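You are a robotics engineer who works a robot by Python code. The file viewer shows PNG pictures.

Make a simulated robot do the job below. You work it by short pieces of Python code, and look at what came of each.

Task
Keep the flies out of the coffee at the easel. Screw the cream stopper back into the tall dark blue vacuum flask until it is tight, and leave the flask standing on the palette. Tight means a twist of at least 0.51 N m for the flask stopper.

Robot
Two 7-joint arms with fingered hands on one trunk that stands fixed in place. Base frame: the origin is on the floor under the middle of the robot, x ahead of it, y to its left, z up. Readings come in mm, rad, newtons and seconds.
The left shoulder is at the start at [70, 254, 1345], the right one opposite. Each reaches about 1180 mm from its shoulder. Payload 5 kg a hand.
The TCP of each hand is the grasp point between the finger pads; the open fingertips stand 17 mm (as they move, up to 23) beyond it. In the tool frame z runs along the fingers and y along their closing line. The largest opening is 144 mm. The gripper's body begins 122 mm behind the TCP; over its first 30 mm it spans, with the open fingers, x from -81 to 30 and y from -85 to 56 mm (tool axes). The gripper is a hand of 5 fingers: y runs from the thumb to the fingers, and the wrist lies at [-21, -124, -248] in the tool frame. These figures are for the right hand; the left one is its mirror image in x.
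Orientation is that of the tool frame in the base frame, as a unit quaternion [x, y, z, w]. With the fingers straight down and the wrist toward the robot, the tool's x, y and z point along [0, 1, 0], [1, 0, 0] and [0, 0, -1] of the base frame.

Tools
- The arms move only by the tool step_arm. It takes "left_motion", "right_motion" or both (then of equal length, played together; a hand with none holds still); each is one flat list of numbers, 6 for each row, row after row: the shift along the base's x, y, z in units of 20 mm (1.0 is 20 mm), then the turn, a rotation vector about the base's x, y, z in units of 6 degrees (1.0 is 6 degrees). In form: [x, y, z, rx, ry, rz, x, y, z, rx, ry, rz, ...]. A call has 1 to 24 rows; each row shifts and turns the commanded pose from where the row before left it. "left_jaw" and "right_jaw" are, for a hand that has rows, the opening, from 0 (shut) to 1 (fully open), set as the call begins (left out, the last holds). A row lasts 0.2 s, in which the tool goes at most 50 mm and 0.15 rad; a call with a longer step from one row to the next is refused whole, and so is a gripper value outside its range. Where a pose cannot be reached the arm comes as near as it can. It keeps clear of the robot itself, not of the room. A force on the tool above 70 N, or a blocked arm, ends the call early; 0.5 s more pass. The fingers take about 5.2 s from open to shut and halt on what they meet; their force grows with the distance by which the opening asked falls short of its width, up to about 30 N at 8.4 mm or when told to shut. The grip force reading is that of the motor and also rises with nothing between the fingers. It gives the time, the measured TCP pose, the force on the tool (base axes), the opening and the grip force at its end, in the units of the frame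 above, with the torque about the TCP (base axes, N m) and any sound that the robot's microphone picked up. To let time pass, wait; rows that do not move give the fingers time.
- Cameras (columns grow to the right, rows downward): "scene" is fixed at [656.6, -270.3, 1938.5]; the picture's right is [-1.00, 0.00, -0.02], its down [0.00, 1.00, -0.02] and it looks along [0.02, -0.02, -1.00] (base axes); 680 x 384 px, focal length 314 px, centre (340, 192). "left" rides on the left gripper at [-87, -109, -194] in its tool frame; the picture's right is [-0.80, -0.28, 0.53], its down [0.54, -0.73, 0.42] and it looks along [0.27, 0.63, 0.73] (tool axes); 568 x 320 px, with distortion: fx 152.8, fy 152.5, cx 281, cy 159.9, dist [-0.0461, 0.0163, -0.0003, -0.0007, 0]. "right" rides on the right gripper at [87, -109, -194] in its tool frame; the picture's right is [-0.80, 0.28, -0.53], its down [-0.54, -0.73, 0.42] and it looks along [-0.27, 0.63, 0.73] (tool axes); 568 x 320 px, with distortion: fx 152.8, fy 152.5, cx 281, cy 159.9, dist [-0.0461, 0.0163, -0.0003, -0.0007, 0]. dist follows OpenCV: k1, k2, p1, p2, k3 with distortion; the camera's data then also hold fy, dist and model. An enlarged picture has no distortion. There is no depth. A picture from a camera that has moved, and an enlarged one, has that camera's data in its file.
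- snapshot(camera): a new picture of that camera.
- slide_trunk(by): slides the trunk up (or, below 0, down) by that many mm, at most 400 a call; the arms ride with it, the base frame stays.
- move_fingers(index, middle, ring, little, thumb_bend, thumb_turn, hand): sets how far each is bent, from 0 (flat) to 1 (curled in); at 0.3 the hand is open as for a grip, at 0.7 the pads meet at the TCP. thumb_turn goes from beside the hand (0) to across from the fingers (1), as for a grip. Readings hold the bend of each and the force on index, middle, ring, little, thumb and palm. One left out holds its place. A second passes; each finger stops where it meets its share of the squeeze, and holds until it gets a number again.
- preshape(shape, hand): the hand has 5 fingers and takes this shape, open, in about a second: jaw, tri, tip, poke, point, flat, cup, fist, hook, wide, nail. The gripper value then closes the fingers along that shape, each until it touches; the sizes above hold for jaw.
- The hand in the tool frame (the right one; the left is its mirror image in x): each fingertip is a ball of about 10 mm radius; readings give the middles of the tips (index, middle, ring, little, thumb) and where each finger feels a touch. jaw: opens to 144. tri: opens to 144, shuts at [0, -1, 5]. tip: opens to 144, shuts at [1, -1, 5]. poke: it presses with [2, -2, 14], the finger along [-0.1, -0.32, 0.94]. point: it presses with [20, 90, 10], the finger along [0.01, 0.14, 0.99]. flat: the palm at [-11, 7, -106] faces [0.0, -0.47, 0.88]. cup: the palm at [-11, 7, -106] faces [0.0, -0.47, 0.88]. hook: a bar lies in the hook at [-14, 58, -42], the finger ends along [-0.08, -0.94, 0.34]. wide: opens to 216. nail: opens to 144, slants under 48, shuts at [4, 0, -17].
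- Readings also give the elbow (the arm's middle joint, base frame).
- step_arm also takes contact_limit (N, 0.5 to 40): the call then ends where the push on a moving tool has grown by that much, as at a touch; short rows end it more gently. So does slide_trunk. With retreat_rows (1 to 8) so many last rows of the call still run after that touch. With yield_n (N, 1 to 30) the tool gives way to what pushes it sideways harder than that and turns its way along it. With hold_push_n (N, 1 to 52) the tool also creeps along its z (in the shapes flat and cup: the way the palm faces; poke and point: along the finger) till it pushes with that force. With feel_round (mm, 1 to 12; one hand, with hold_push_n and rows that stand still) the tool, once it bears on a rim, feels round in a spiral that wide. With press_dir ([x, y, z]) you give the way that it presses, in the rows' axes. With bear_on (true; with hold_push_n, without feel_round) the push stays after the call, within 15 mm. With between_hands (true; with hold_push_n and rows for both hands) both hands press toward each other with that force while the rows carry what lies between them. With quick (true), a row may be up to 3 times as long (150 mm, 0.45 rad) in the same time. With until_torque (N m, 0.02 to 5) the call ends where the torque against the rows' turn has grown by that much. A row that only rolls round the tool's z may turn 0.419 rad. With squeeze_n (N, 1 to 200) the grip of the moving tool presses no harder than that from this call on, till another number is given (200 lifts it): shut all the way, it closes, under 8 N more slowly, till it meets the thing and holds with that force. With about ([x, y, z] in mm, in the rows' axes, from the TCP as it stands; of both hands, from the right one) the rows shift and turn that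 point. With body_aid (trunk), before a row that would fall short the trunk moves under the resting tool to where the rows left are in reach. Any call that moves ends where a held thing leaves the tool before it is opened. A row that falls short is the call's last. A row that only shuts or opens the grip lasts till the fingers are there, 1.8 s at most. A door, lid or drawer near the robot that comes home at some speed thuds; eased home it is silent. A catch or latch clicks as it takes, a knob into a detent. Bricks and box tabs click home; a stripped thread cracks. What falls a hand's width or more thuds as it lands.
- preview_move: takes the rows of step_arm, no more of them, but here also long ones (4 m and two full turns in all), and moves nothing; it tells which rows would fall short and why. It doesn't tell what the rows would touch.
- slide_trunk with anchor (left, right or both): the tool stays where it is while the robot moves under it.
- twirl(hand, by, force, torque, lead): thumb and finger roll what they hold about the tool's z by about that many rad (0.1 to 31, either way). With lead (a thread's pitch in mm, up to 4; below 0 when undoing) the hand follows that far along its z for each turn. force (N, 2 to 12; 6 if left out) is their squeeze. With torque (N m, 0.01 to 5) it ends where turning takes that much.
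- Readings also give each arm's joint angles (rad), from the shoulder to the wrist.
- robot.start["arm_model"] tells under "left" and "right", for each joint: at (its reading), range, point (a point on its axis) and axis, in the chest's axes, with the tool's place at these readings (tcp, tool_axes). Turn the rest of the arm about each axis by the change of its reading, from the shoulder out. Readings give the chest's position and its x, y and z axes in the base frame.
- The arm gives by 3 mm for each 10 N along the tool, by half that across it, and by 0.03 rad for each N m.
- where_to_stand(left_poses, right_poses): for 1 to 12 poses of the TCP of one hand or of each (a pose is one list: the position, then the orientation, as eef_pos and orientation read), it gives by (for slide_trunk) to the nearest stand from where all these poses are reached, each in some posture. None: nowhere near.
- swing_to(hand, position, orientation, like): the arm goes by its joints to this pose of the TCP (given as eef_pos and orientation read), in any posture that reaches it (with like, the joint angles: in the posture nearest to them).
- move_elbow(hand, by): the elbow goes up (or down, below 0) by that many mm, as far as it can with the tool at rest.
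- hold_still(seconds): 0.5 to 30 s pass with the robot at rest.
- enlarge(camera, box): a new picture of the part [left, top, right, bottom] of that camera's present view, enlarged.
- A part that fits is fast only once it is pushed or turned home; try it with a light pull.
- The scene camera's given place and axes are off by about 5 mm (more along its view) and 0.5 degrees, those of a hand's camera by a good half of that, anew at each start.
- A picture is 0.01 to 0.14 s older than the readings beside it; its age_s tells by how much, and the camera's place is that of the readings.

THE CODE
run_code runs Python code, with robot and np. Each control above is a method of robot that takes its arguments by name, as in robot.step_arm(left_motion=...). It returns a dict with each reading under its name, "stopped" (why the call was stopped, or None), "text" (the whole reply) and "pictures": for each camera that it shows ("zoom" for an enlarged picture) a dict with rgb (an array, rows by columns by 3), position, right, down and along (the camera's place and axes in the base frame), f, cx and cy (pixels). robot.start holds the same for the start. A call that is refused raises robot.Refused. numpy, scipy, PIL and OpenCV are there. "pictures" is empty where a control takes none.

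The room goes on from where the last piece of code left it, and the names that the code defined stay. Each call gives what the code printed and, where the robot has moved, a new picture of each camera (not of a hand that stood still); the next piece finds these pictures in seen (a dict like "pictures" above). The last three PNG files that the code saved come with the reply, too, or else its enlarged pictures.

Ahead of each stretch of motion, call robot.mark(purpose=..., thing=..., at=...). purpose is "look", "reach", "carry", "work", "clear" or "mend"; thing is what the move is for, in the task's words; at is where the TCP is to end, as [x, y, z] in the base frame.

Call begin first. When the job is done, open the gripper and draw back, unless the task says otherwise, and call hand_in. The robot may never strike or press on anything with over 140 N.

Request:
begin()

```text
The code runs in /workdir/runs/start0.
time: 0.0
left_eef_pos: [832.8, 25.4, 1199.5]
left_orientation: [0.707, 0.707, 0.0, -0.002]
left_force: [0.4, 1.0, 0.1]
left_moment: [-0.02, -0.02, -0.03]
left_gripper_width: 143.3
left_gripper_force: 0.1
left_shape: jaw
left_bend: [0.3, 0.3, 0.3, 0.3, 0.3, 0.97]
left_finger forces: [0.0, 0.0, 0.0, 0.0, 0.0, 0.0]
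left_fingertips: [[-9.1, 80.9, 5.1], [16.3, 82.4, 6.4], [39.7, 83.5, -0.6], [60.2, 80.1, -26.1], [0.0, -82.8, 2.3]]
left_joint angles: [1.021, 0.005, -0.454, 1.618, 0.178, -1.946, 0.492]
left_elbow: [486.7, 238.1, 1129.5]
right_eef_pos: [507.7, -660.3, 1146.2]
right_orientation: [0.707, 0.707, 0.0, -0.001]
right_force: [0.8, -0.3, -0.1]
right_moment: [-0.01, -0.01, 0.03]
right_gripper_width: 143.5
right_gripper_force: 0.1
right_shape: jaw
right_bend: [0.3, 0.3, 0.3, 0.3, 0.3, 0.97]
right_finger forces: [0.1, 0.0, 0.0, 0.0, 0.0, 0.0]
right_fingertips: [[9.1, 81.3, 5.2], [-16.1, 82.0, 6.5], [-39.0, 82.9, -0.2], [-61.2, 79.3, -26.3], [-0.6, -82.9, 3.2]]
right_joint angles: [-0.344, 1.07, 0.894, 2.054, 1.26, -1.559, 0.073]
right_elbow: [21.8, -676.9, 1147.4]
trunk travel left (down, up): [-443.0, 497.0]
chest position: [6.3, -3.4, 1344.9]
chest axes: [[1.0, -0.0004, -0.0047], [0.0004, 1.0, 0.0029], [0.0047, -0.0029, 1.0]]
at 0 s; pictures: scene, right, left
```

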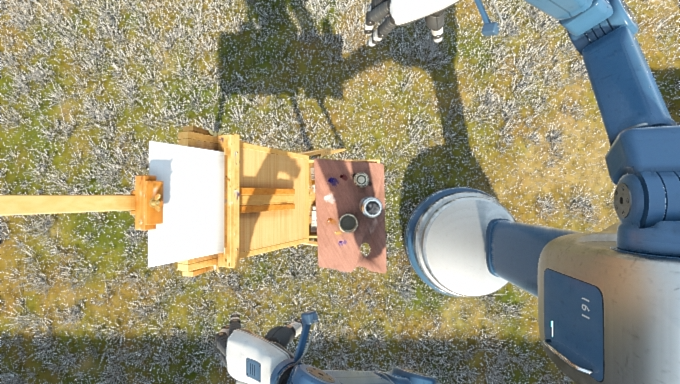

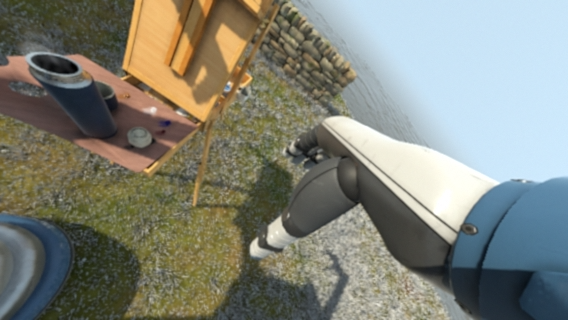

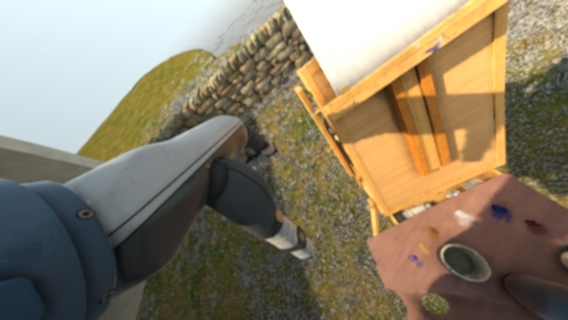

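```python
print({k:(v if k not in('pictures','text') else None) for k,v in robot.start.items()})
from PIL import Image
def save(p,n): Image.fromarray(np.asarray(p['rgb']).astype('uint8')).save(n)
Z={}
def zoom(cam,box,name):
    r=robot.enlarge(camera=cam,box=box); p=r['pictures']['zoom']; Z[name]=p; save(p,name+'.png')
    print(name,{k:(v if k!='rgb' else v.shape) for k,v in p.items()}); return p
zoom('scene',[325,160,405,240],'s0')
zoom('right',[10,35,170,165],'r0')
zoom('left',[408,200,568,320],'l0')
for c,p in robot.start['pictures'].items(): print(c,{k:(v if k!='rgb' else v.shape) for k,v in p.items()})
```

```text
{'stopped': None, 'text': None, 'time': 0.0, 'left_eef_pos': [832.8, 25.4, 1199.5], 'left_orientation': [0.707, 0.707, 0.0, -0.002], 'left_force': [0.4, 1.0, 0.1], 'left_moment': [-0.02, -0.02, -0.03], 'left_gripper_width': 143.3, 'left_gripper_force': 0.1, 'left_shape': 'jaw', 'left_bend': [0.3, 0.3, 0.3, 0.3, 0.3, 0.97], 'left_finger forces': [0.0, 0.0, 0.0, 0.0, 0.0, 0.0], 'left_fingertips': [[-9.1, 80.9, 5.1], [16.3, 82.4, 6.4], [39.7, 83.5, -0.6], [60.2, 80.1, -26.1], [0.0, -82.8, 2.3]], 'left_joint angles': [1.021, 0.005, -0.454, 1.618, 0.178, -1.946, 0.492], 'left_elbow': [486.7, 238.1, 1129.5], 'right_eef_pos': [507.7, -660.3, 1146.2], 'right_orientation': [0.707, 0.707, 0.0, -0.001], 'right_force': [0.8, -0.3, -0.1], 'right_moment': [-0.01, -0.01, 0.03], 'right_gripper_width': 143.5, 'right_gripper_force': 0.1, 'right_shape': 'jaw', 'right_bend': [0.3, 0.3, 0.3, 0.3, 0.3, 0.97], 'right_finger forces': [0.1, 0.0, 0.0, 0.0, 0.0, 0.0], 'right_fingertips': [[9.1, 81.3, 5.2], [-16.1, 82.0, 6.5], [-39.0, 82.9, -0.2], [-61.2, 79.3, -26.3], [-0.6, -82.9, 3.2]], 'right_joint angles': [-0.344, 1.07, 0.894, 2.054, 1.26, -1.559, 0.073], 'right_elbow': [21.8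, -676.9, 1147.4], 'trunk travel left (down, up)': [-443.0, 497.0], 'chest position': [6.3, -3.4, 1344.9], 'chest axes': [[1.0, -0.0004, -0.0047], [0.0004, 1.0, 0.0029], [0.0047, -0.0029, 1.0]], 'pictures': None, 'arm_model': {'left': {'at': [1.02049, 0.00541, -0.45396, 1.61809, 0.1782, -1.94674, 0.49201], 'range': [[-1.15192, 2.96706], [-0.40143, 2.56563], [-2.56563, 2.56563], [0.03491, 2.51327], [-2.86234, 2.86234], [-2.00713, 2.00713], [-3.00197, 3.00197]], 'point': [[63.7, 175.6, 0.2], [63.7, 257.6, 0.0], [183.7, 258.2, -72.9], [480.2, 244.1, -215.9], [570.1, 183.2, -123.3], [695.6, 55.2, 109.3], [729.1, 55.0, 65.7]], 'axis': [[0.0, -1.0, 0.0029], [0.519, 0.0025, 0.8548], [-0.8548, -0.0038, 0.519], [-0.2235, -0.8998, -0.3747], [-0.4274, 0.4359, -0.792], [-0.3752, -0.8826, -0.2833], [-0.6082, 0.0037, 0.7938]], 'slides': [False, False, False, False, False, False, False], 'tcp': [821.9, 32.7, -137.8], 'tool_axes': [[0.0001, 1.0, -0.0046], [1.0, -0.0001, 0.008], [0.008, -0.0046, -1.0]]}, 'right': {'at': [-0.34331, 1.06901, 0.89396, 2.05355, 1.2603, -1.55945, 0.0733], 'range': [[-1.15192, 2.96706], [-0.40143, 2.56563], [-2.56563, 2.56563], [0.03491, 2.51327], [-2.86234, 2.86234], [-2.00713, 2.00713], [-3.00197, 3.00197]], 'point': [[63.7, -167.8, 1.2], [63.7, -249.8, 1.5], [41.3, -373.1, -61.9], [17.7, -673.9, -194.2], [136.4, -696.7, -118.6], [371.0, -674.2, 56.8], [404.5, -674.5, 13.1]], 'axis': [[0.0, -1.0, 0.0029], [-0.9432, 0.001, 0.3321], [-0.1597, -0.8781, -0.4511], [-0.5529, -0.299, 0.7778], [0.7985, 0.0767, 0.5971], [0.0579, -0.997, 0.0506], [0.6082, -0.005, -0.7937]], 'slides': [False, False, False, False, False, False, False], 'tcp': [497.3, -654.4, -190.5], 'tool_axes': [[0.0002, 1.0, -0.0061], [1.0, -0.0002, 0.0081], [0.0081, -0.0061, -0.9999]]}}}
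s0 {'position': array([ 656.6, -270.3, 1938.5]), 'right': array([-9.998e-01,  4.000e-04, -2.060e-02]), 'down': array([ 8.000e-04,  9.998e-01, -1.740e-02]), 'along': array([ 0.0206, -0.0174, -0.9996]), 'f': 1509.7, 'cx': 220.0, 'cy': 153.6, 'age_s': 0.052, 'rgb': (384, 680, 3)}
r0 {'position': array([ 397.8, -574.9, 1339.5]), 'right': array([ 0.2848, -0.7963,  0.5336]), 'down': array([-0.7274, -0.5421, -0.4207]), 'along': array([ 0.6243, -0.2683, -0.7337]), 'f': 362.7, 'cx': 735.1, 'cy': 306.3, 'age_s': 0.027, 'rgb': (319, 568, 3)}
l0 {'position': array([ 724.2,  -62.7, 1393.3]), 'right': array([-0.285 , -0.7958, -0.5343]), 'down': array([-0.726 ,  0.5432, -0.4217]), 'along': array([ 0.6258,  0.2677, -0.7326]), 'f': 385.9, 'cx': -233.7, 'cy': -99.1, 'age_s': 0.024, 'rgb': (319, 568, 3)}
scene {'position': array([ 656.6, -270.3, 1938.5]), 'right': array([-9.998e-01,  4.000e-04, -2.060e-02]), 'down': array([ 8.000e-04,  9.998e-01, -1.740e-02]), 'along': array([ 0.0206, -0.0174, -0.9996]), 'f': 314.5, 'cx': 340.0, 'cy': 192.0, 'age_s': 0.052, 'rgb': (384, 680, 3)}
right {'position': array([ 397.8, -574.9, 1339.5]), 'right': array([ 0.2848, -0.7963,  0.5336]), 'down': array([-0.7274, -0.5421, -0.4207]), 'along': array([ 0.6243, -0.2683, -0.7337]), 'f': 152.8, 'cx': 281.0, 'cy': 159.9, 'fy': 152.5, 'dist': array([-0.0461,  0.0163, -0.0003, -0.0007,  0.    ]), 'model': 'radial', 'age_s': 0.027, 'rgb': (320, 568, 3)}
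left {'position': array([ 724.2,  -62.7, 1393.3]), 'right': array([-0.285 , -0.7958, -0.5343]), 'down': array([-0.726 ,  0.5432, -0.4217]), 'along': array([ 0.6258,  0.2677, -0.7326]), 'f': 152.8, 'cx': 281.0, 'cy': 159.9, 'fy': 152.5, 'dist': array([-0.0461,  0.0163, -0.0003, -0.0007,  0.    ]), 'model': 'radial', 'age_s': 0.024, 'rgb': (320, 568, 3)}
at 0 s; pictures: s0.png, r0.png, l0.png
```

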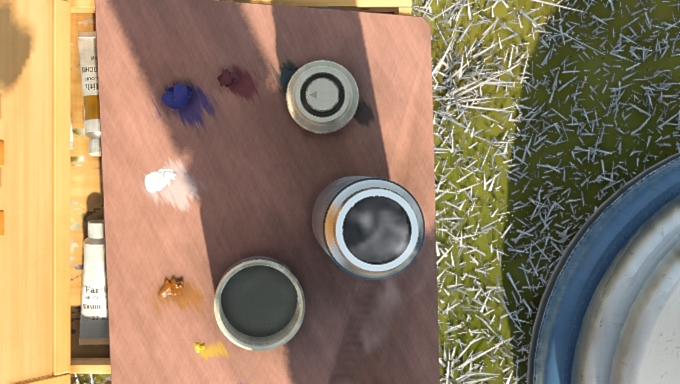

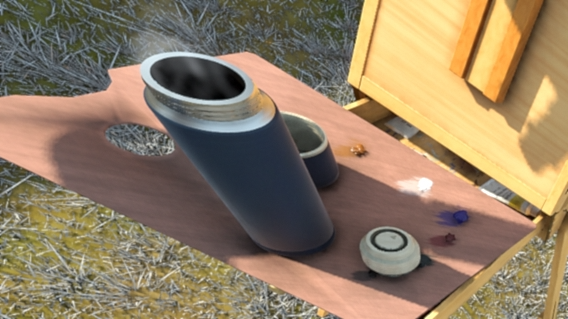

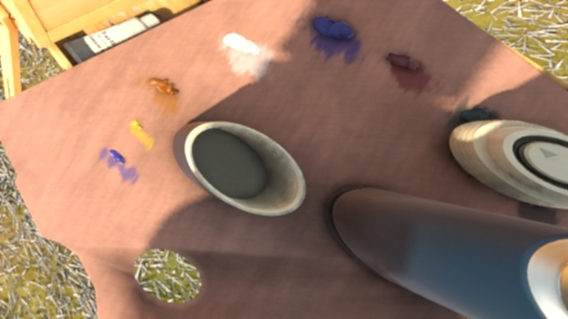

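```python
zoom('scene',[340,165,400,225],'s1')
zoom('right',[115,118,165,158],'r1')
zoom('right',[18,40,108,100],'r2')
```

```text
s1 {'position': array([ 656.6, -270.3, 1938.5]), 'right': array([-9.998e-01,  4.000e-04, -2.060e-02]), 'down': array([ 8.000e-04,  9.998e-01, -1.740e-02]), 'along': array([ 0.0206, -0.0174, -0.9996]), 'f': 2013.0, 'cx': 148.0, 'cy': 172.8, 'age_s': 0.052, 'rgb': (384, 680, 3)}
r1 {'position': array([ 397.8, -574.9, 1339.5]), 'right': array([ 0.2848, -0.7963,  0.5336]), 'down': array([-0.7274, -0.5421, -0.4207]), 'along': array([ 0.6243, -0.2683, -0.7337]), 'f': 1178.1, 'cx': 1400.0, 'cy': 333.5, 'age_s': 0.027, 'rgb': (319, 568, 3)}
r2 {'position': array([ 397.8, -574.9, 1339.5]), 'right': array([ 0.2848, -0.7963,  0.5336]), 'down': array([-0.7274, -0.5421, -0.4207]), 'along': array([ 0.6243, -0.2683, -0.7337]), 'f': 762.3, 'cx': 1373.2, 'cy': 614.1, 'age_s': 0.027, 'rgb': (319, 568, 3)}
at 0 s; pictures: s1.png, r1.png, r2.png
```

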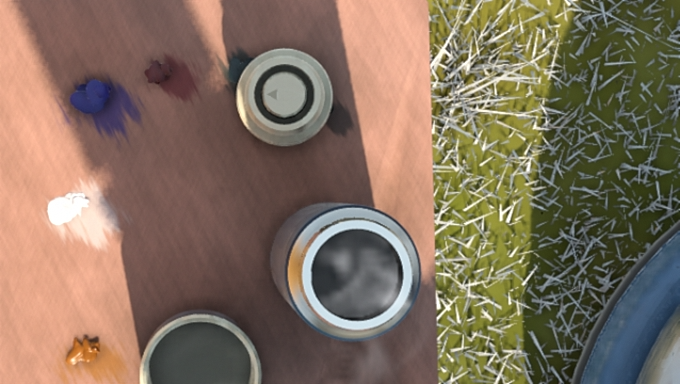

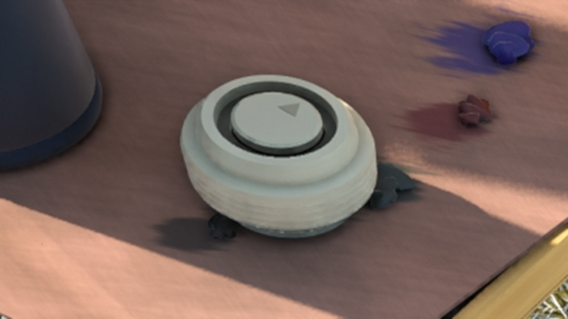

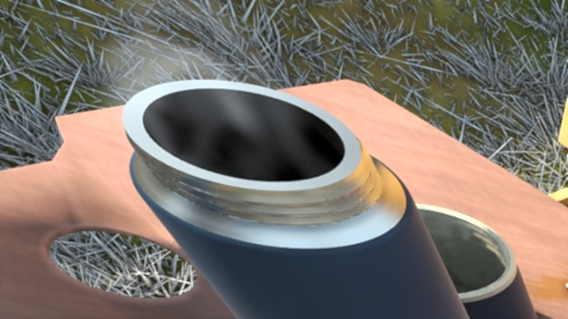

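```python
def ray(p,u,v):
    d=p['along']+p['right']*(u-p['cx'])/p['f']+p['down']*(v-p['cy'])/p.get('fy',p['f'])
    return np.array(p['position'],float),d/np.linalg.norm(d)
def tri(*rs):
    A=np.zeros((3,3));b=np.zeros(3)
    for o,d in rs:
        M=np.eye(3)-np.outer(d,d);A+=M;b+=M@o
    x=np.linalg.solve(A,b)
    return x.round(1),[round(float(np.linalg.norm(np.cross(x-o,d))),1) for o,d in rs]
def atz(p,u,v,z):
    o,d=ray(p,u,v);return o+d*(z-o[2])/d[2]
def proj(p,X):
    d=np.asarray(X)-p['position']
    return np.stack([p['cx']+p['f']*(d@p['right'])/(d@p['along']),p['cy']+p['f']*(d@p['down'])/(d@p['along'])],-1)
print('arrow',tri(ray(Z['s1'],273,94),ray(Z['r1'],290,109),ray(Z['l0'],548,154)))
print('arrow hands',tri(ray(Z['r1'],290,109),ray(Z['l0'],548,154)))
print('button',tri(ray(Z['s1'],284.5,94),ray(Z['r1'],277,120)))
print('mouth',tri(ray(Z['s1'],357,274),ray(Z['r2'],243,135)))
print('blue',tri(ray(Z['s1'],91,95),ray(Z['r1'],509,41),ray(Z['l0'],333,27)))
print('red',tri(ray(Z['s1'],159,71),ray(Z['r1'],474,109),ray(Z['l0'],403,62)))
print('ochre',tri(ray(Z['s1'],85,349),ray(Z['r0'],358,150),ray(Z['l0'],163,86)))
print('ochre',tri(ray(Z['r0'],358,150),ray(Z['l0'],163,86)))
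zoom('left',[520,230,568,290],'l1')
zoom('right',[60,80,150,160],'r3')
zoom('scene',[295,140,415,280],'s2')
```

```text
arrow (array([ 610.8, -326.6,  842.2]), [5.7, 3.1, 3.2])
arrow hands (array([ 611.1, -323.1,  841.6]), [0.4, 0.4])
button (array([ 603.1, -329.9,  850.9]), [2.8, 2.8])
mouth (array([ 577. , -238.4,  999.8]), [2.0, 2.0])
blue (array([ 712.4, -329.2,  790. ]), [5.6, 3.6, 2.7])
red (array([ 673.9, -342.3,  790. ]), [6.1, 3.2, 3.4])
ochre (array([ 716.7, -184.1,  789.8]), [5.7, 2.7, 3.7])
ochre (array([ 717.5, -180.5,  788.6]), [0.5, 0.5])
l1 {'position': array([ 724.2,  -62.7, 1393.3]), 'right': array([-0.285 , -0.7958, -0.5343]), 'down': array([-0.726 ,  0.5432, -0.4217]), 'along': array([ 0.6258,  0.2677, -0.7326]), 'f': 800.2, 'cx': -1062.5, 'cy': -356.5, 'age_s': 0.024, 'rgb': (319, 568, 3)}
r3 {'position': array([ 397.8, -574.9, 1339.5]), 'right': array([ 0.2848, -0.7963,  0.5336]), 'down': array([-0.7274, -0.5421, -0.4207]), 'along': array([ 0.6243, -0.2683, -0.7337]), 'f': 590.5, 'cx': 979.1, 'cy': 318.2, 'age_s': 0.027, 'rgb': (319, 568, 3)}
s2 {'position': array([ 656.6, -270.3, 1938.5]), 'right': array([-9.998e-01,  4.000e-04, -2.060e-02]), 'down': array([ 8.000e-04,  9.998e-01, -1.740e-02]), 'along': array([ 0.0206, -0.0174, -0.9996]), 'f': 862.7, 'cx': 298.9, 'cy': 142.6, 'age_s': 0.052, 'rgb': (384, 680, 3)}
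at 0 s; pictures: l1.png, r3.png, s2.png
```

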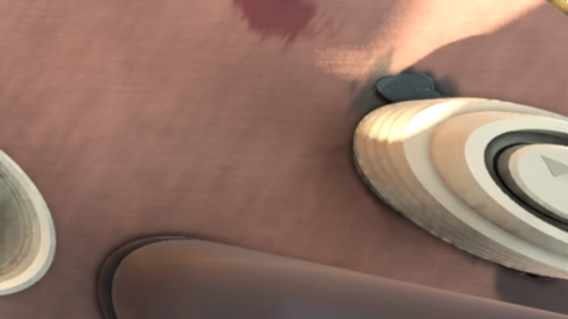

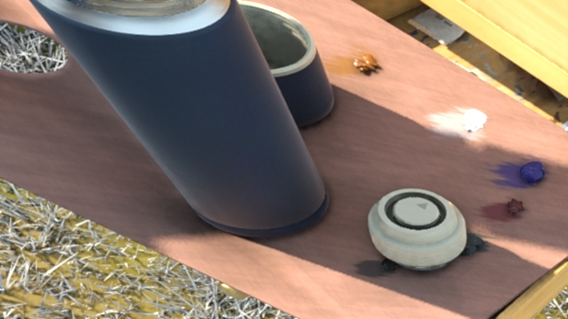

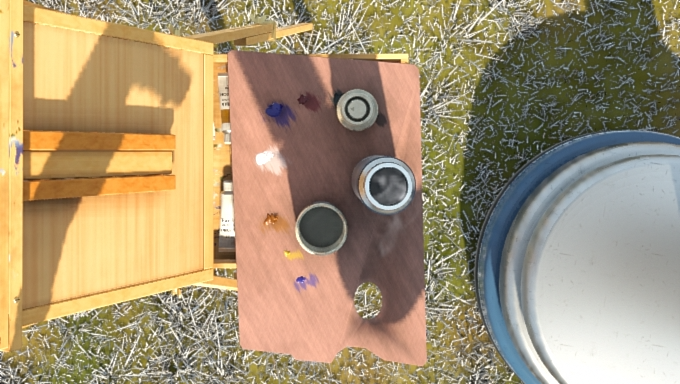

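```python
from scipy.optimize import least_squares
from scipy.spatial.transform import Rotation as Rot
import cv2
pts=[((273,94),ray(Z['r1'],290,109),ray(Z['l1'],560,166)),((91,95),ray(Z['r1'],509,41),ray(Z['l0'],333,27)),((159,71),ray(Z['r1'],474,109),ray(Z['l0'],403,62)),((85,349),ray(Z['r3'],366,63),ray(Z['l0'],163,86))]
for uv,a,b in pts:
    X,e=tri(a,b);print(X,e,(atz(Z['s1'],*uv,X[2])-X).round(1))
def corr(p,w):
    q=dict(p);R=Rot.from_rotvec(w)
    for k in('right','down','along'):q[k]=R.apply(p[k])
    return q
sol=least_squares(lambda w:np.concatenate([proj(corr(Z['s1'],[w[0],w[1],0]),tri(a,b)[0])-uv for uv,a,b in pts]),[0,0]);ws=[*sol.x,0];print(ws,sol.fun)
S1=corr(Z['s1'],ws);S0=corr(Z['s0'],ws);S2=corr(Z['s2'],ws)
print('button',tri(ray(S1,284.5,94),ray(Z['r1'],277,120)))
def fitc(obs,x0):
    def f(x):
        return np.array([np.linalg.norm(atz(p,u,v,x[2])[:2]-x[:2])-x[3] for p,uvs in obs for u,v in uvs])
    s=least_squares(f,x0);return s.x.round(1),np.abs(s.fun).max().round(2)
print('mouth outer',fitc([(S1,[(301,274),(413,274),(357,219),(357,330)]),(Z['r2'],[(124,115),(200,80),(361,155),(290,190),(200,177),(150,152),(300,98)])],[577,-235,995,26]))
print('mouth inner',fitc([(S1,[(311,274),(403,274),(357,228.5),(357,320)]),(Z['r2'],[(143,120),(205,88),(345,152),(285,181),(200,167),(300,109)])],[577,-235,995,22]))
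print('stopper ring',fitc([(S1,[(254.5,94),(315,94),(284.5,64),(284.5,124)]),(Z['r1'],[(214,116),(338,124),(272,83),(282,157)])],[603,-323,841,16]))
for uv in [(229,51),(419,64),(427,365),(241,345)]:print(atz(S2,*uv,785).round(0))
print('cup',tri(ray(S0,260,303),ray(Z['l0'],244,168)))
def circ(c,r,n=90):
    t=np.linspace(0,2*np.pi,n);return np.stack([c[0]+r*np.cos(t),c[1]+r*np.sin(t),np.full(n,c[2])],1)
def overlay(p,cs,name,s=2):
    im=cv2.resize(np.asarray(p['rgb']).astype('uint8'),None,fx=s,fy=s,interpolation=cv2.INTER_CUBIC)
    cols=[(255,0,0),(0,255,0),(0,128,255),(255,255,0),(255,0,255),(0,255,255)]
    for i,c in enumerate(cs):
        P=c if isinstance(c,np.ndarray) and c.ndim==2 else circ(c[:3],c[3])
        uv=(proj(p,P))*s
        cv2.polylines(im,[np.round(uv*16).astype(np.int32)],False,cols[i%6],1,cv2.LINE_AA,4)
    Image.fromarray(im).save(name)
```

```text
[ 611.2 -323.5  842.1] [0.8, 0.8] [-0.1 -8.7 -0. ]
[ 712.5 -325.9  789.7] [1.0, 1.0] [ 0.3 -8.9  0. ]
[ 674.3 -338.7  789.4] [0.2, 0.2] [-0.3 -9.8  0. ]
[ 717.8 -180.6  789.3] [0.1, 0.1] [-1.5 -9.2  0. ]
[np.float64(0.00803989251579743), np.float64(-0.00035664283112697465), 0] [ 0.54942989 -0.14643228  1.25670128 -0.60243298  0.10283559  0.91465686
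 -1.90655703 -0.17637735]
button (array([ 605.1, -323.3,  841.2]), [0.2, 0.2])
mouth outer (array([ 579.4, -232. ,  994.3,   25.5]), np.float64(1.52))
mouth inner (array([ 579.1, -231.9,  994.3,   21.3]), np.float64(0.72))
stopper ring (array([ 605. , -323.4,  841.5,   16.2]), np.float64(0.5))
[ 774. -404.  785.]
[ 520. -386.  785.]
[511.  15. 785.]
[758. -11. 785.]
cup (array([ 650.5, -172.8,  850.1]), [0.2, 0.2])
at 0 s; pictures: none, as the robot has not moved
```

```python
sx,sy=605,-323.4; fx,fy=579.2,-232
st=[(sx,sy,841.5,19),(sx,sy,833,21),(sx,sy,831,26.7),(sx,sy,812,26.7),(sx,sy,785,20)]
overlay(Z['r1'],st,'a.png');overlay(Z['l1'],st,'b.png')
fl=[(fx,fy,994.3,26),(fx,fy,976,26),(fx,fy,964,33),(fx,fy,785,34),(fx,fy,795,34)]
overlay(Z['r0'],fl,'c.png');overlay(Z['r2'],fl,'d.png');overlay(S1,fl+st,'e.png')
Image.fromarray(np.vstack([np.array(Image.open(n)) for n in('a.png','b.png')])).save('ab.png')
Image.fromarray(np.vstack([np.array(Image.open(n)) for n in('c.png','d.png')])).save('cd.png')
```

```text
at 0 s; pictures: e.png, ab.png, cd.png
```

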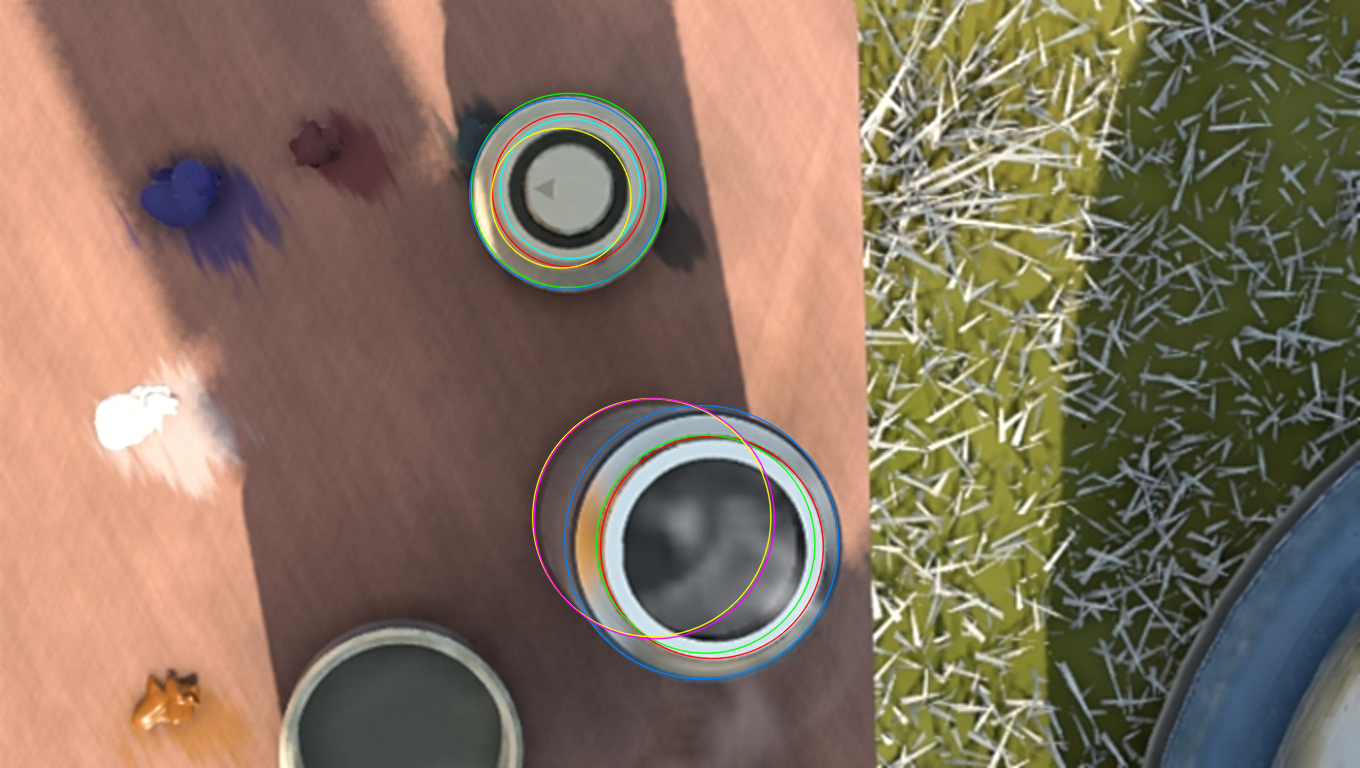

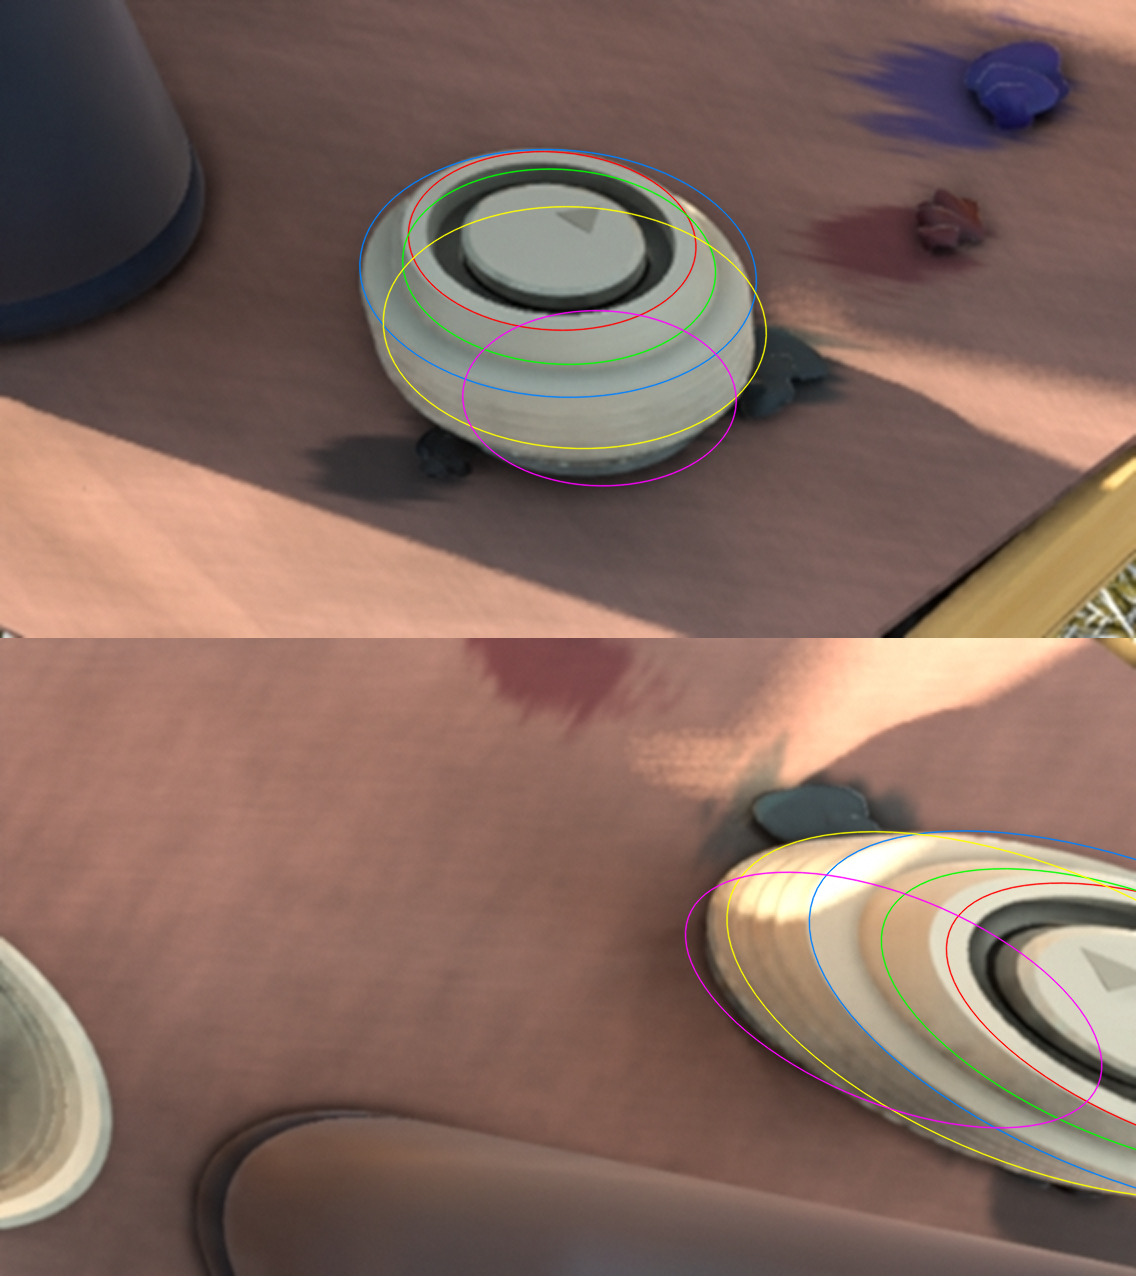

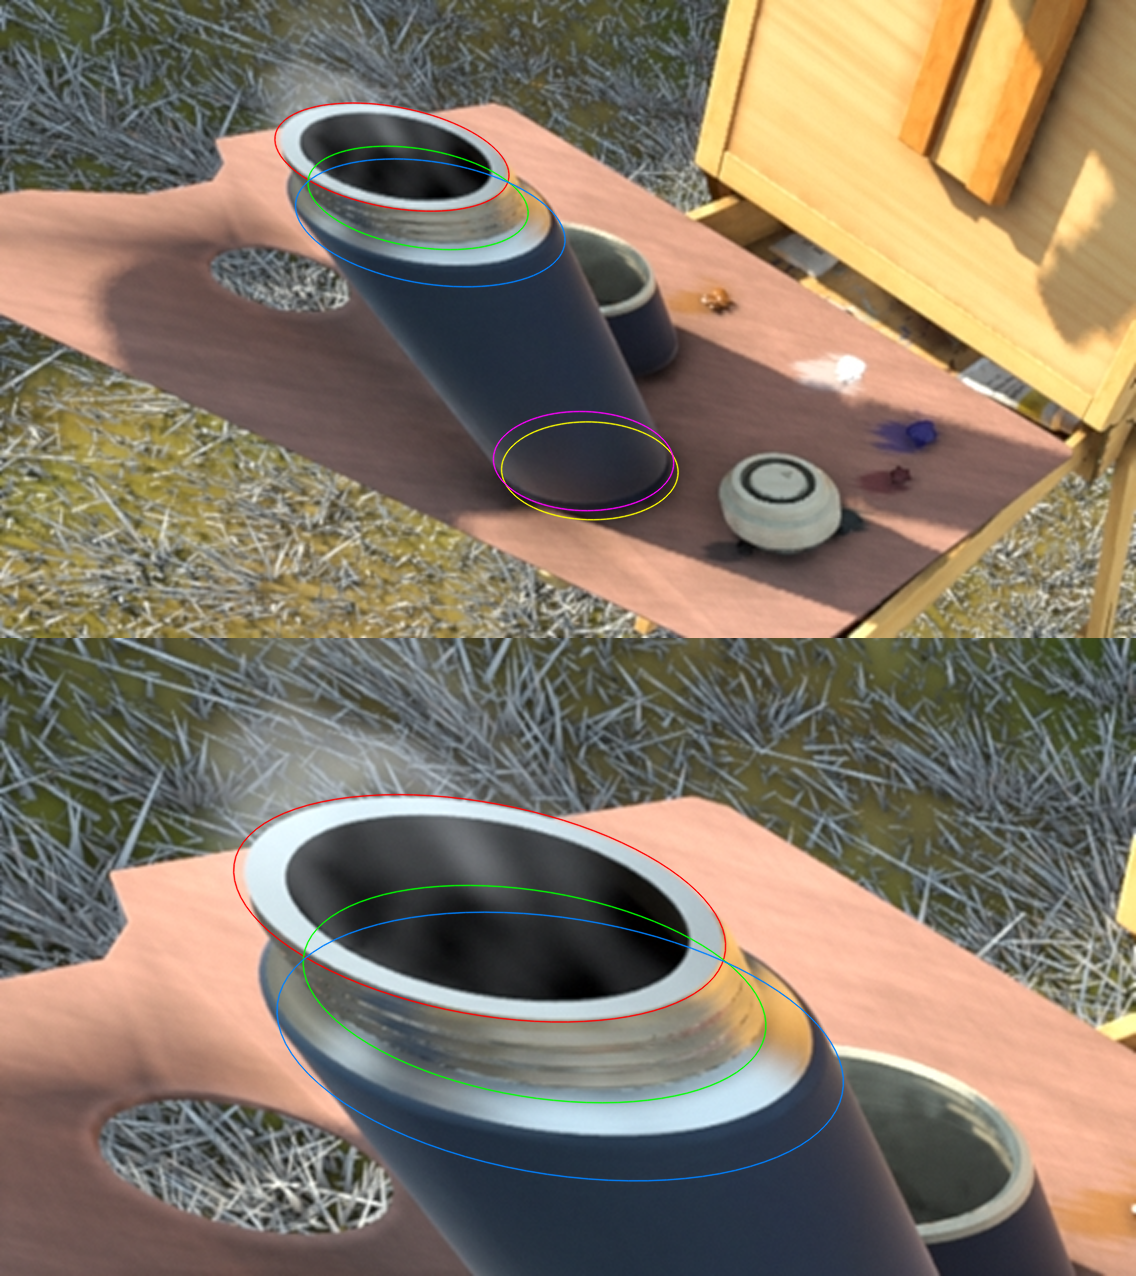

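```python
P0=robot.start['pictures']
def rayd(p,u,v):
    K=np.array([[p['f'],0,p['cx']],[0,p['fy'],p['cy']],[0,0,1]])
    x,y=cv2.undistortPoints(np.array([[[u,v]]],float),K,np.array(p['dist']))[0,0]
    d=p['along']+p['right']*x+p['down']*y
    return np.array(p['position'],float),d/np.linalg.norm(d)
SC=corr(P0['scene'],ws)
print('ledge paint',tri(ray(SC,238,194),rayd(P0['left'],433,48)))
print('ledge left',tri(ray(SC,233,267),rayd(P0['left'],326,110)))
last=robot.start
def pose(h,r=None):
    r=r or last
    return np.array(r[h+'_eef_pos'],float),Rot.from_quat(r[h+'_orientation'])
R0=Rot.from_matrix(np.array([[0,1,0],[1,0,0],[0,0,-1]]).T)
def Rdown(psi): return Rot.from_euler('z',psi,degrees=True)*R0
def Rside(a):
    a=np.radians(a);return Rot.from_matrix(np.array([[0,0,-1],[-np.sin(a),np.cos(a),0],[np.cos(a),np.sin(a),0]]).T)
def row(p0,r0,p1,r1): return list((np.array(p1)-p0)/20)+list(np.degrees((r1*r0.inv()).as_rotvec())/6)
def rows(ps):
    o=[]
    for (a,b),(c,d) in zip(ps[:-1],ps[1:]): o+=row(np.array(a,float),b,c,d)
    return [float(v) for v in o]
M=[579,-232,1015]
for start in (90,135,180):
    ps=[pose('right'),([605,-323,1060],Rdown(20)),([605,-323,823],Rdown(20)),([605,-323,1060],Rdown(20)),([579,-232,1060],Rdown(start))]+[(M,Rdown(s)) for s in range(start,-181,-20)][:20]
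    r=robot.preview_move(right_motion=rows(ps));print(start,r['text'])
for a in(-90,-75,-60):
    z=Rside(a).apply([0,0,1]);F=np.array([579,-232,945])
    r=robot.preview_move(left_motion=rows([pose('left'),(F-130*z+[0,0,20],Rside(a)),(F,Rside(a))]));print(a,r['text'])
```

```text
ledge paint (array([ 918.4, -273.2, 1182.7]), [1.0, 1.0])
ledge left (array([ 924.6, -100.6, 1200.3]), [0.1, 0.1])
90 right hand would fall short: row 15, 16, 17, 18 (row 15: joint 6, 7 at its end (1 is at the shoulder); short by 1.0 mm and 0.297 rad; another posture of the arm reaches the last pose; with body_aid the robot looks for a place from which the rows are in reach)
right fingertips at the last pose, as now bent (base frame): [[500.0, -255.0, 1011.0], [494.0, -230.0, 1010.0], [489.0, -208.0, 1016.0], [489.0, -186.0, 1042.0], [660.0, -217.0, 1012.0]]
135 right hand would fall short: row 17, 18, 19, 20 (row 17: joint 6, 7 at its end (1 is at the shoulder); short by 1.0 mm and 0.209 rad; another posture of the arm reaches the last pose; with body_aid the robot looks for a place from which the rows are in reach)
right fingertips at the last pose, as now bent (base frame): [[502.0, -261.0, 1011.0], [495.0, -237.0, 1010.0], [488.0, -215.0, 1016.0], [485.0, -194.0, 1042.0], [658.0, -210.0, 1012.0]]
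180 right hand would fall short: row 19, 20, 21, 22, 23 (row 19: joint 6, 7 at its end (1 is at the shoulder); short by 2.0 mm and 0.122 rad; another posture of the arm reaches the last pose; with body_aid the robot looks for a place from which the rows are in reach)
right fingertips at the last pose, as now bent (base frame): [[497.0, -241.0, 1011.0], [496.0, -216.0, 1010.0], [495.0, -193.0, 1016.0], [498.0, -171.0, 1042.0], [661.0, -232.0, 1012.0]]
-90 every row is in reach
left fingertips at the last pose, as now bent (base frame): [[659.0, -235.0, 955.0], [660.0, -236.0, 930.0], [661.0, -230.0, 907.0], [658.0, -204.0, 885.0], [495.0, -234.0, 946.0]]
-75 every row is in reach
left fingertips at the last pose, as now bent (base frame): [[657.0, -214.0, 955.0], [659.0, -215.0, 930.0], [658.0, -209.0, 907.0], [648.0, -185.0, 885.0], [499.0, -255.0, 946.0]]
-60 every row is in reach
left fingertips at the last pose, as now bent (base frame): [[651.0, -194.0, 955.0], [652.0, -194.0, 930.0], [650.0, -189.0, 907.0], [634.0, -168.0, 885.0], [508.0, -275.0, 946.0]]
at 0 s; pictures: scene
```

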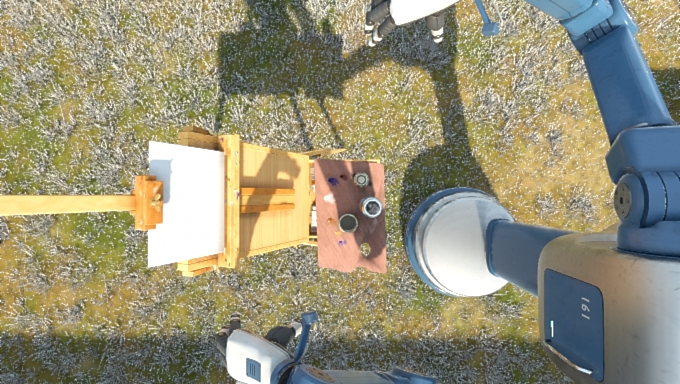

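```python
from scipy.spatial.transform import Slerp
def show(r,hands=('left','right')):
    global last; last=r
    print('t',r['time'],'stopped',r['stopped'])
    for h in hands:
        p,R=pose(h,r)
        print(h,p,'rel',(R*R0.inv()).as_euler('xyz',degrees=True).round(2),'F',r[h+'_force'],'M',r[h+'_moment'],'w',r[h+'_gripper_width'],'gf',r[h+'_gripper_force'],'ff',r[h+'_finger forces'])
        print('   tips',r[h+'_fingertips'],'q',r[h+'_joint angles'])
    base=set(robot.start)
    for k in r:
        if k not in base: print('  *',k,r[k])
def ease(n):
    t=np.linspace(0,1,n+1); v=np.minimum(1,np.minimum(t[1:]-.5/n,1-t[1:]+.5/n)/0.25); s=np.concatenate([[0],np.cumsum(v)]); return s/s[-1]
def path(p0,r0,p1,r1,n,via=None):
    p0=np.array(p0,float);p1=np.array(p1,float);via=(p0+p1)/2 if via is None else np.array(via,float)
    w=(r1*r0.inv()).as_rotvec()
    return [((1-s)**2*p0+2*s*(1-s)*via+s*s*p1,Rot.from_rotvec(w*s)*r0) for s in ease(n)]
RL=Rside(-75);zL=RL.apply([0,0,1]);FL=np.array([fx,fy,945.])
RR=Rdown(25)
robot.mark(purpose='reach',thing='cream stopper and vacuum flask',at=[604,-321,827])
show(robot.preshape(shape='tri',hand='right'),('right',))
lm=rows(path(*pose('left'),FL-90*zL,RL,18,via=[570,10,1020]))
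rm=rows(path(*pose('right'),[604,-321,890],RR,18,via=[600,-370,1090]))
print(robot.preview_move(left_motion=lm,right_motion=rm)['text'])
show(robot.step_arm(left_motion=lm,right_motion=rm,left_jaw=0.75,right_jaw=0.6))
```

```text
t 0.9 stopped None
right [ 509.  -662.1 1145. ] rel [ 0.08  0.08 -0.08] F [0.5, 0.4, 1.4] M [0.0, 0.0, 0.03] w 143.6 gf 0.1 ff [0.1, 0.0, 0.0, 0.1, 0.1, 0.0]
   tips [[12.4, 81.0, 4.3], [-13.7, 81.4, 6.2], [-35.9, -10.4, -76.2], [-51.5, -13.4, -81.3], [-0.6, -82.9, 3.2]] q [-0.342, 1.07, 0.894, 2.053, 1.26, -1.56, 0.075]
every row is in reach
left fingertips at the last pose, as now bent (base frame): [[633.0, -128.0, 955.0], [634.0, -128.0, 930.0], [633.0, -122.0, 907.0], [624.0, -98.0, 885.0], [474.0, -169.0, 946.0]]
right fingertips at the last pose, as now bent (base frame): [[670.0, -273.0, 887.0], [681.0, -296.0, 886.0], [608.0, -356.0, 968.0], [612.0, -371.0, 973.0], [527.0, -354.0, 889.0]]
t 5.8 stopped None
left [ 552.9 -142.6  945.9] rel [-89.69   0.13  15.  ] F [0.2, 0.1, 0.3] M [0.01, 0.01, 0.01] w 107.9 gf 0.2 ff [0.1, 0.0, 0.0, 0.0, 0.0, 0.0]
   tips [[-7.6, 64.2, 5.2], [16.0, 64.0, 6.3], [39.5, 64.7, -0.3], [61.1, 67.2, -20.0], [0.3, -65.1, 3.8]] q [-0.194, 0.155, -0.574, 2.002, 0.375, -0.197, 1.225]
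right [ 603.  -319.7  892.5] rel [-0.1  -0.06 24.91] F [0.4, -0.5, -0.2] M [0.0, 0.0, 0.0] w 86.6 gf 0.0 ff [0.1, 0.1, 0.1, 0.1, 0.1, 0.1]
   tips [[12.7, 53.0, 5.9], [-12.9, 53.4, 6.1], [-35.6, -10.3, -78.9], [-51.3, -11.9, -87.3], [-0.1, -54.6, 3.8]] q [0.185, 1.019, -0.408, 2.152, 0.831, -1.093, 0.298]
  * left joints allow a turn about the tool's z of [5.236, -0.524]
  * right joints allow a turn about the tool's z of [1.222, -3.491]
at 6 s; pictures: scene, right, left
```

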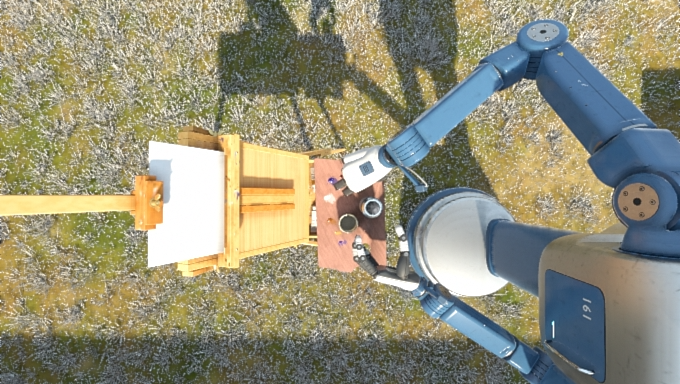

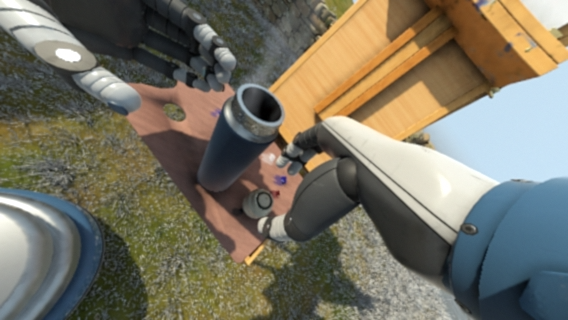

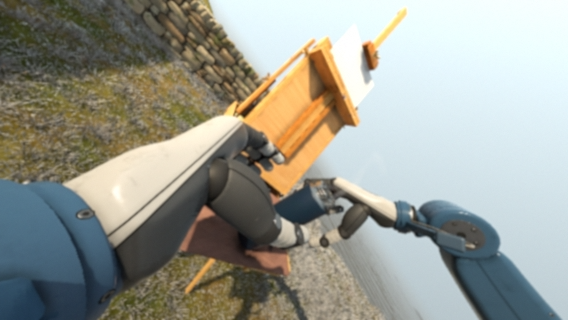

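```python
def zoom(cam,box,name):
    r=robot.enlarge(camera=cam,box=box); p=r['pictures']['zoom']; Z[name]=p; return p
def stack(ns,o): Image.fromarray(np.vstack([np.array(Image.open(n)) for n in ns])).save(o)
zoom('right',[222,178,300,230],'r4');zoom('right',[205,75,305,150],'r5');zoom('left',[270,170,360,230],'l2');zoom('right',[170,75,310,205],'r6')
st=[(sx,sy,841.5,20),(sx,sy,831,26.5),(sx,sy,808,25),(sx,sy,786,20)]
fl=[(fx,fy,994.3,25.5),(fx,fy,994.3,21.3),(fx,fy,968,32.5),(fx,fy,786,33)]
overlay(Z['r4'],st,'a.png');overlay(Z['r5'],fl,'b.png');overlay(Z['l2'],fl,'c.png');overlay(Z['r6'],fl,'d.png')
stack(['a.png','b.png'],'ab.png');stack(['c.png','d.png'],'cd.png')
```

```text
at 6 s; pictures: d.png, ab.png, cd.png
```

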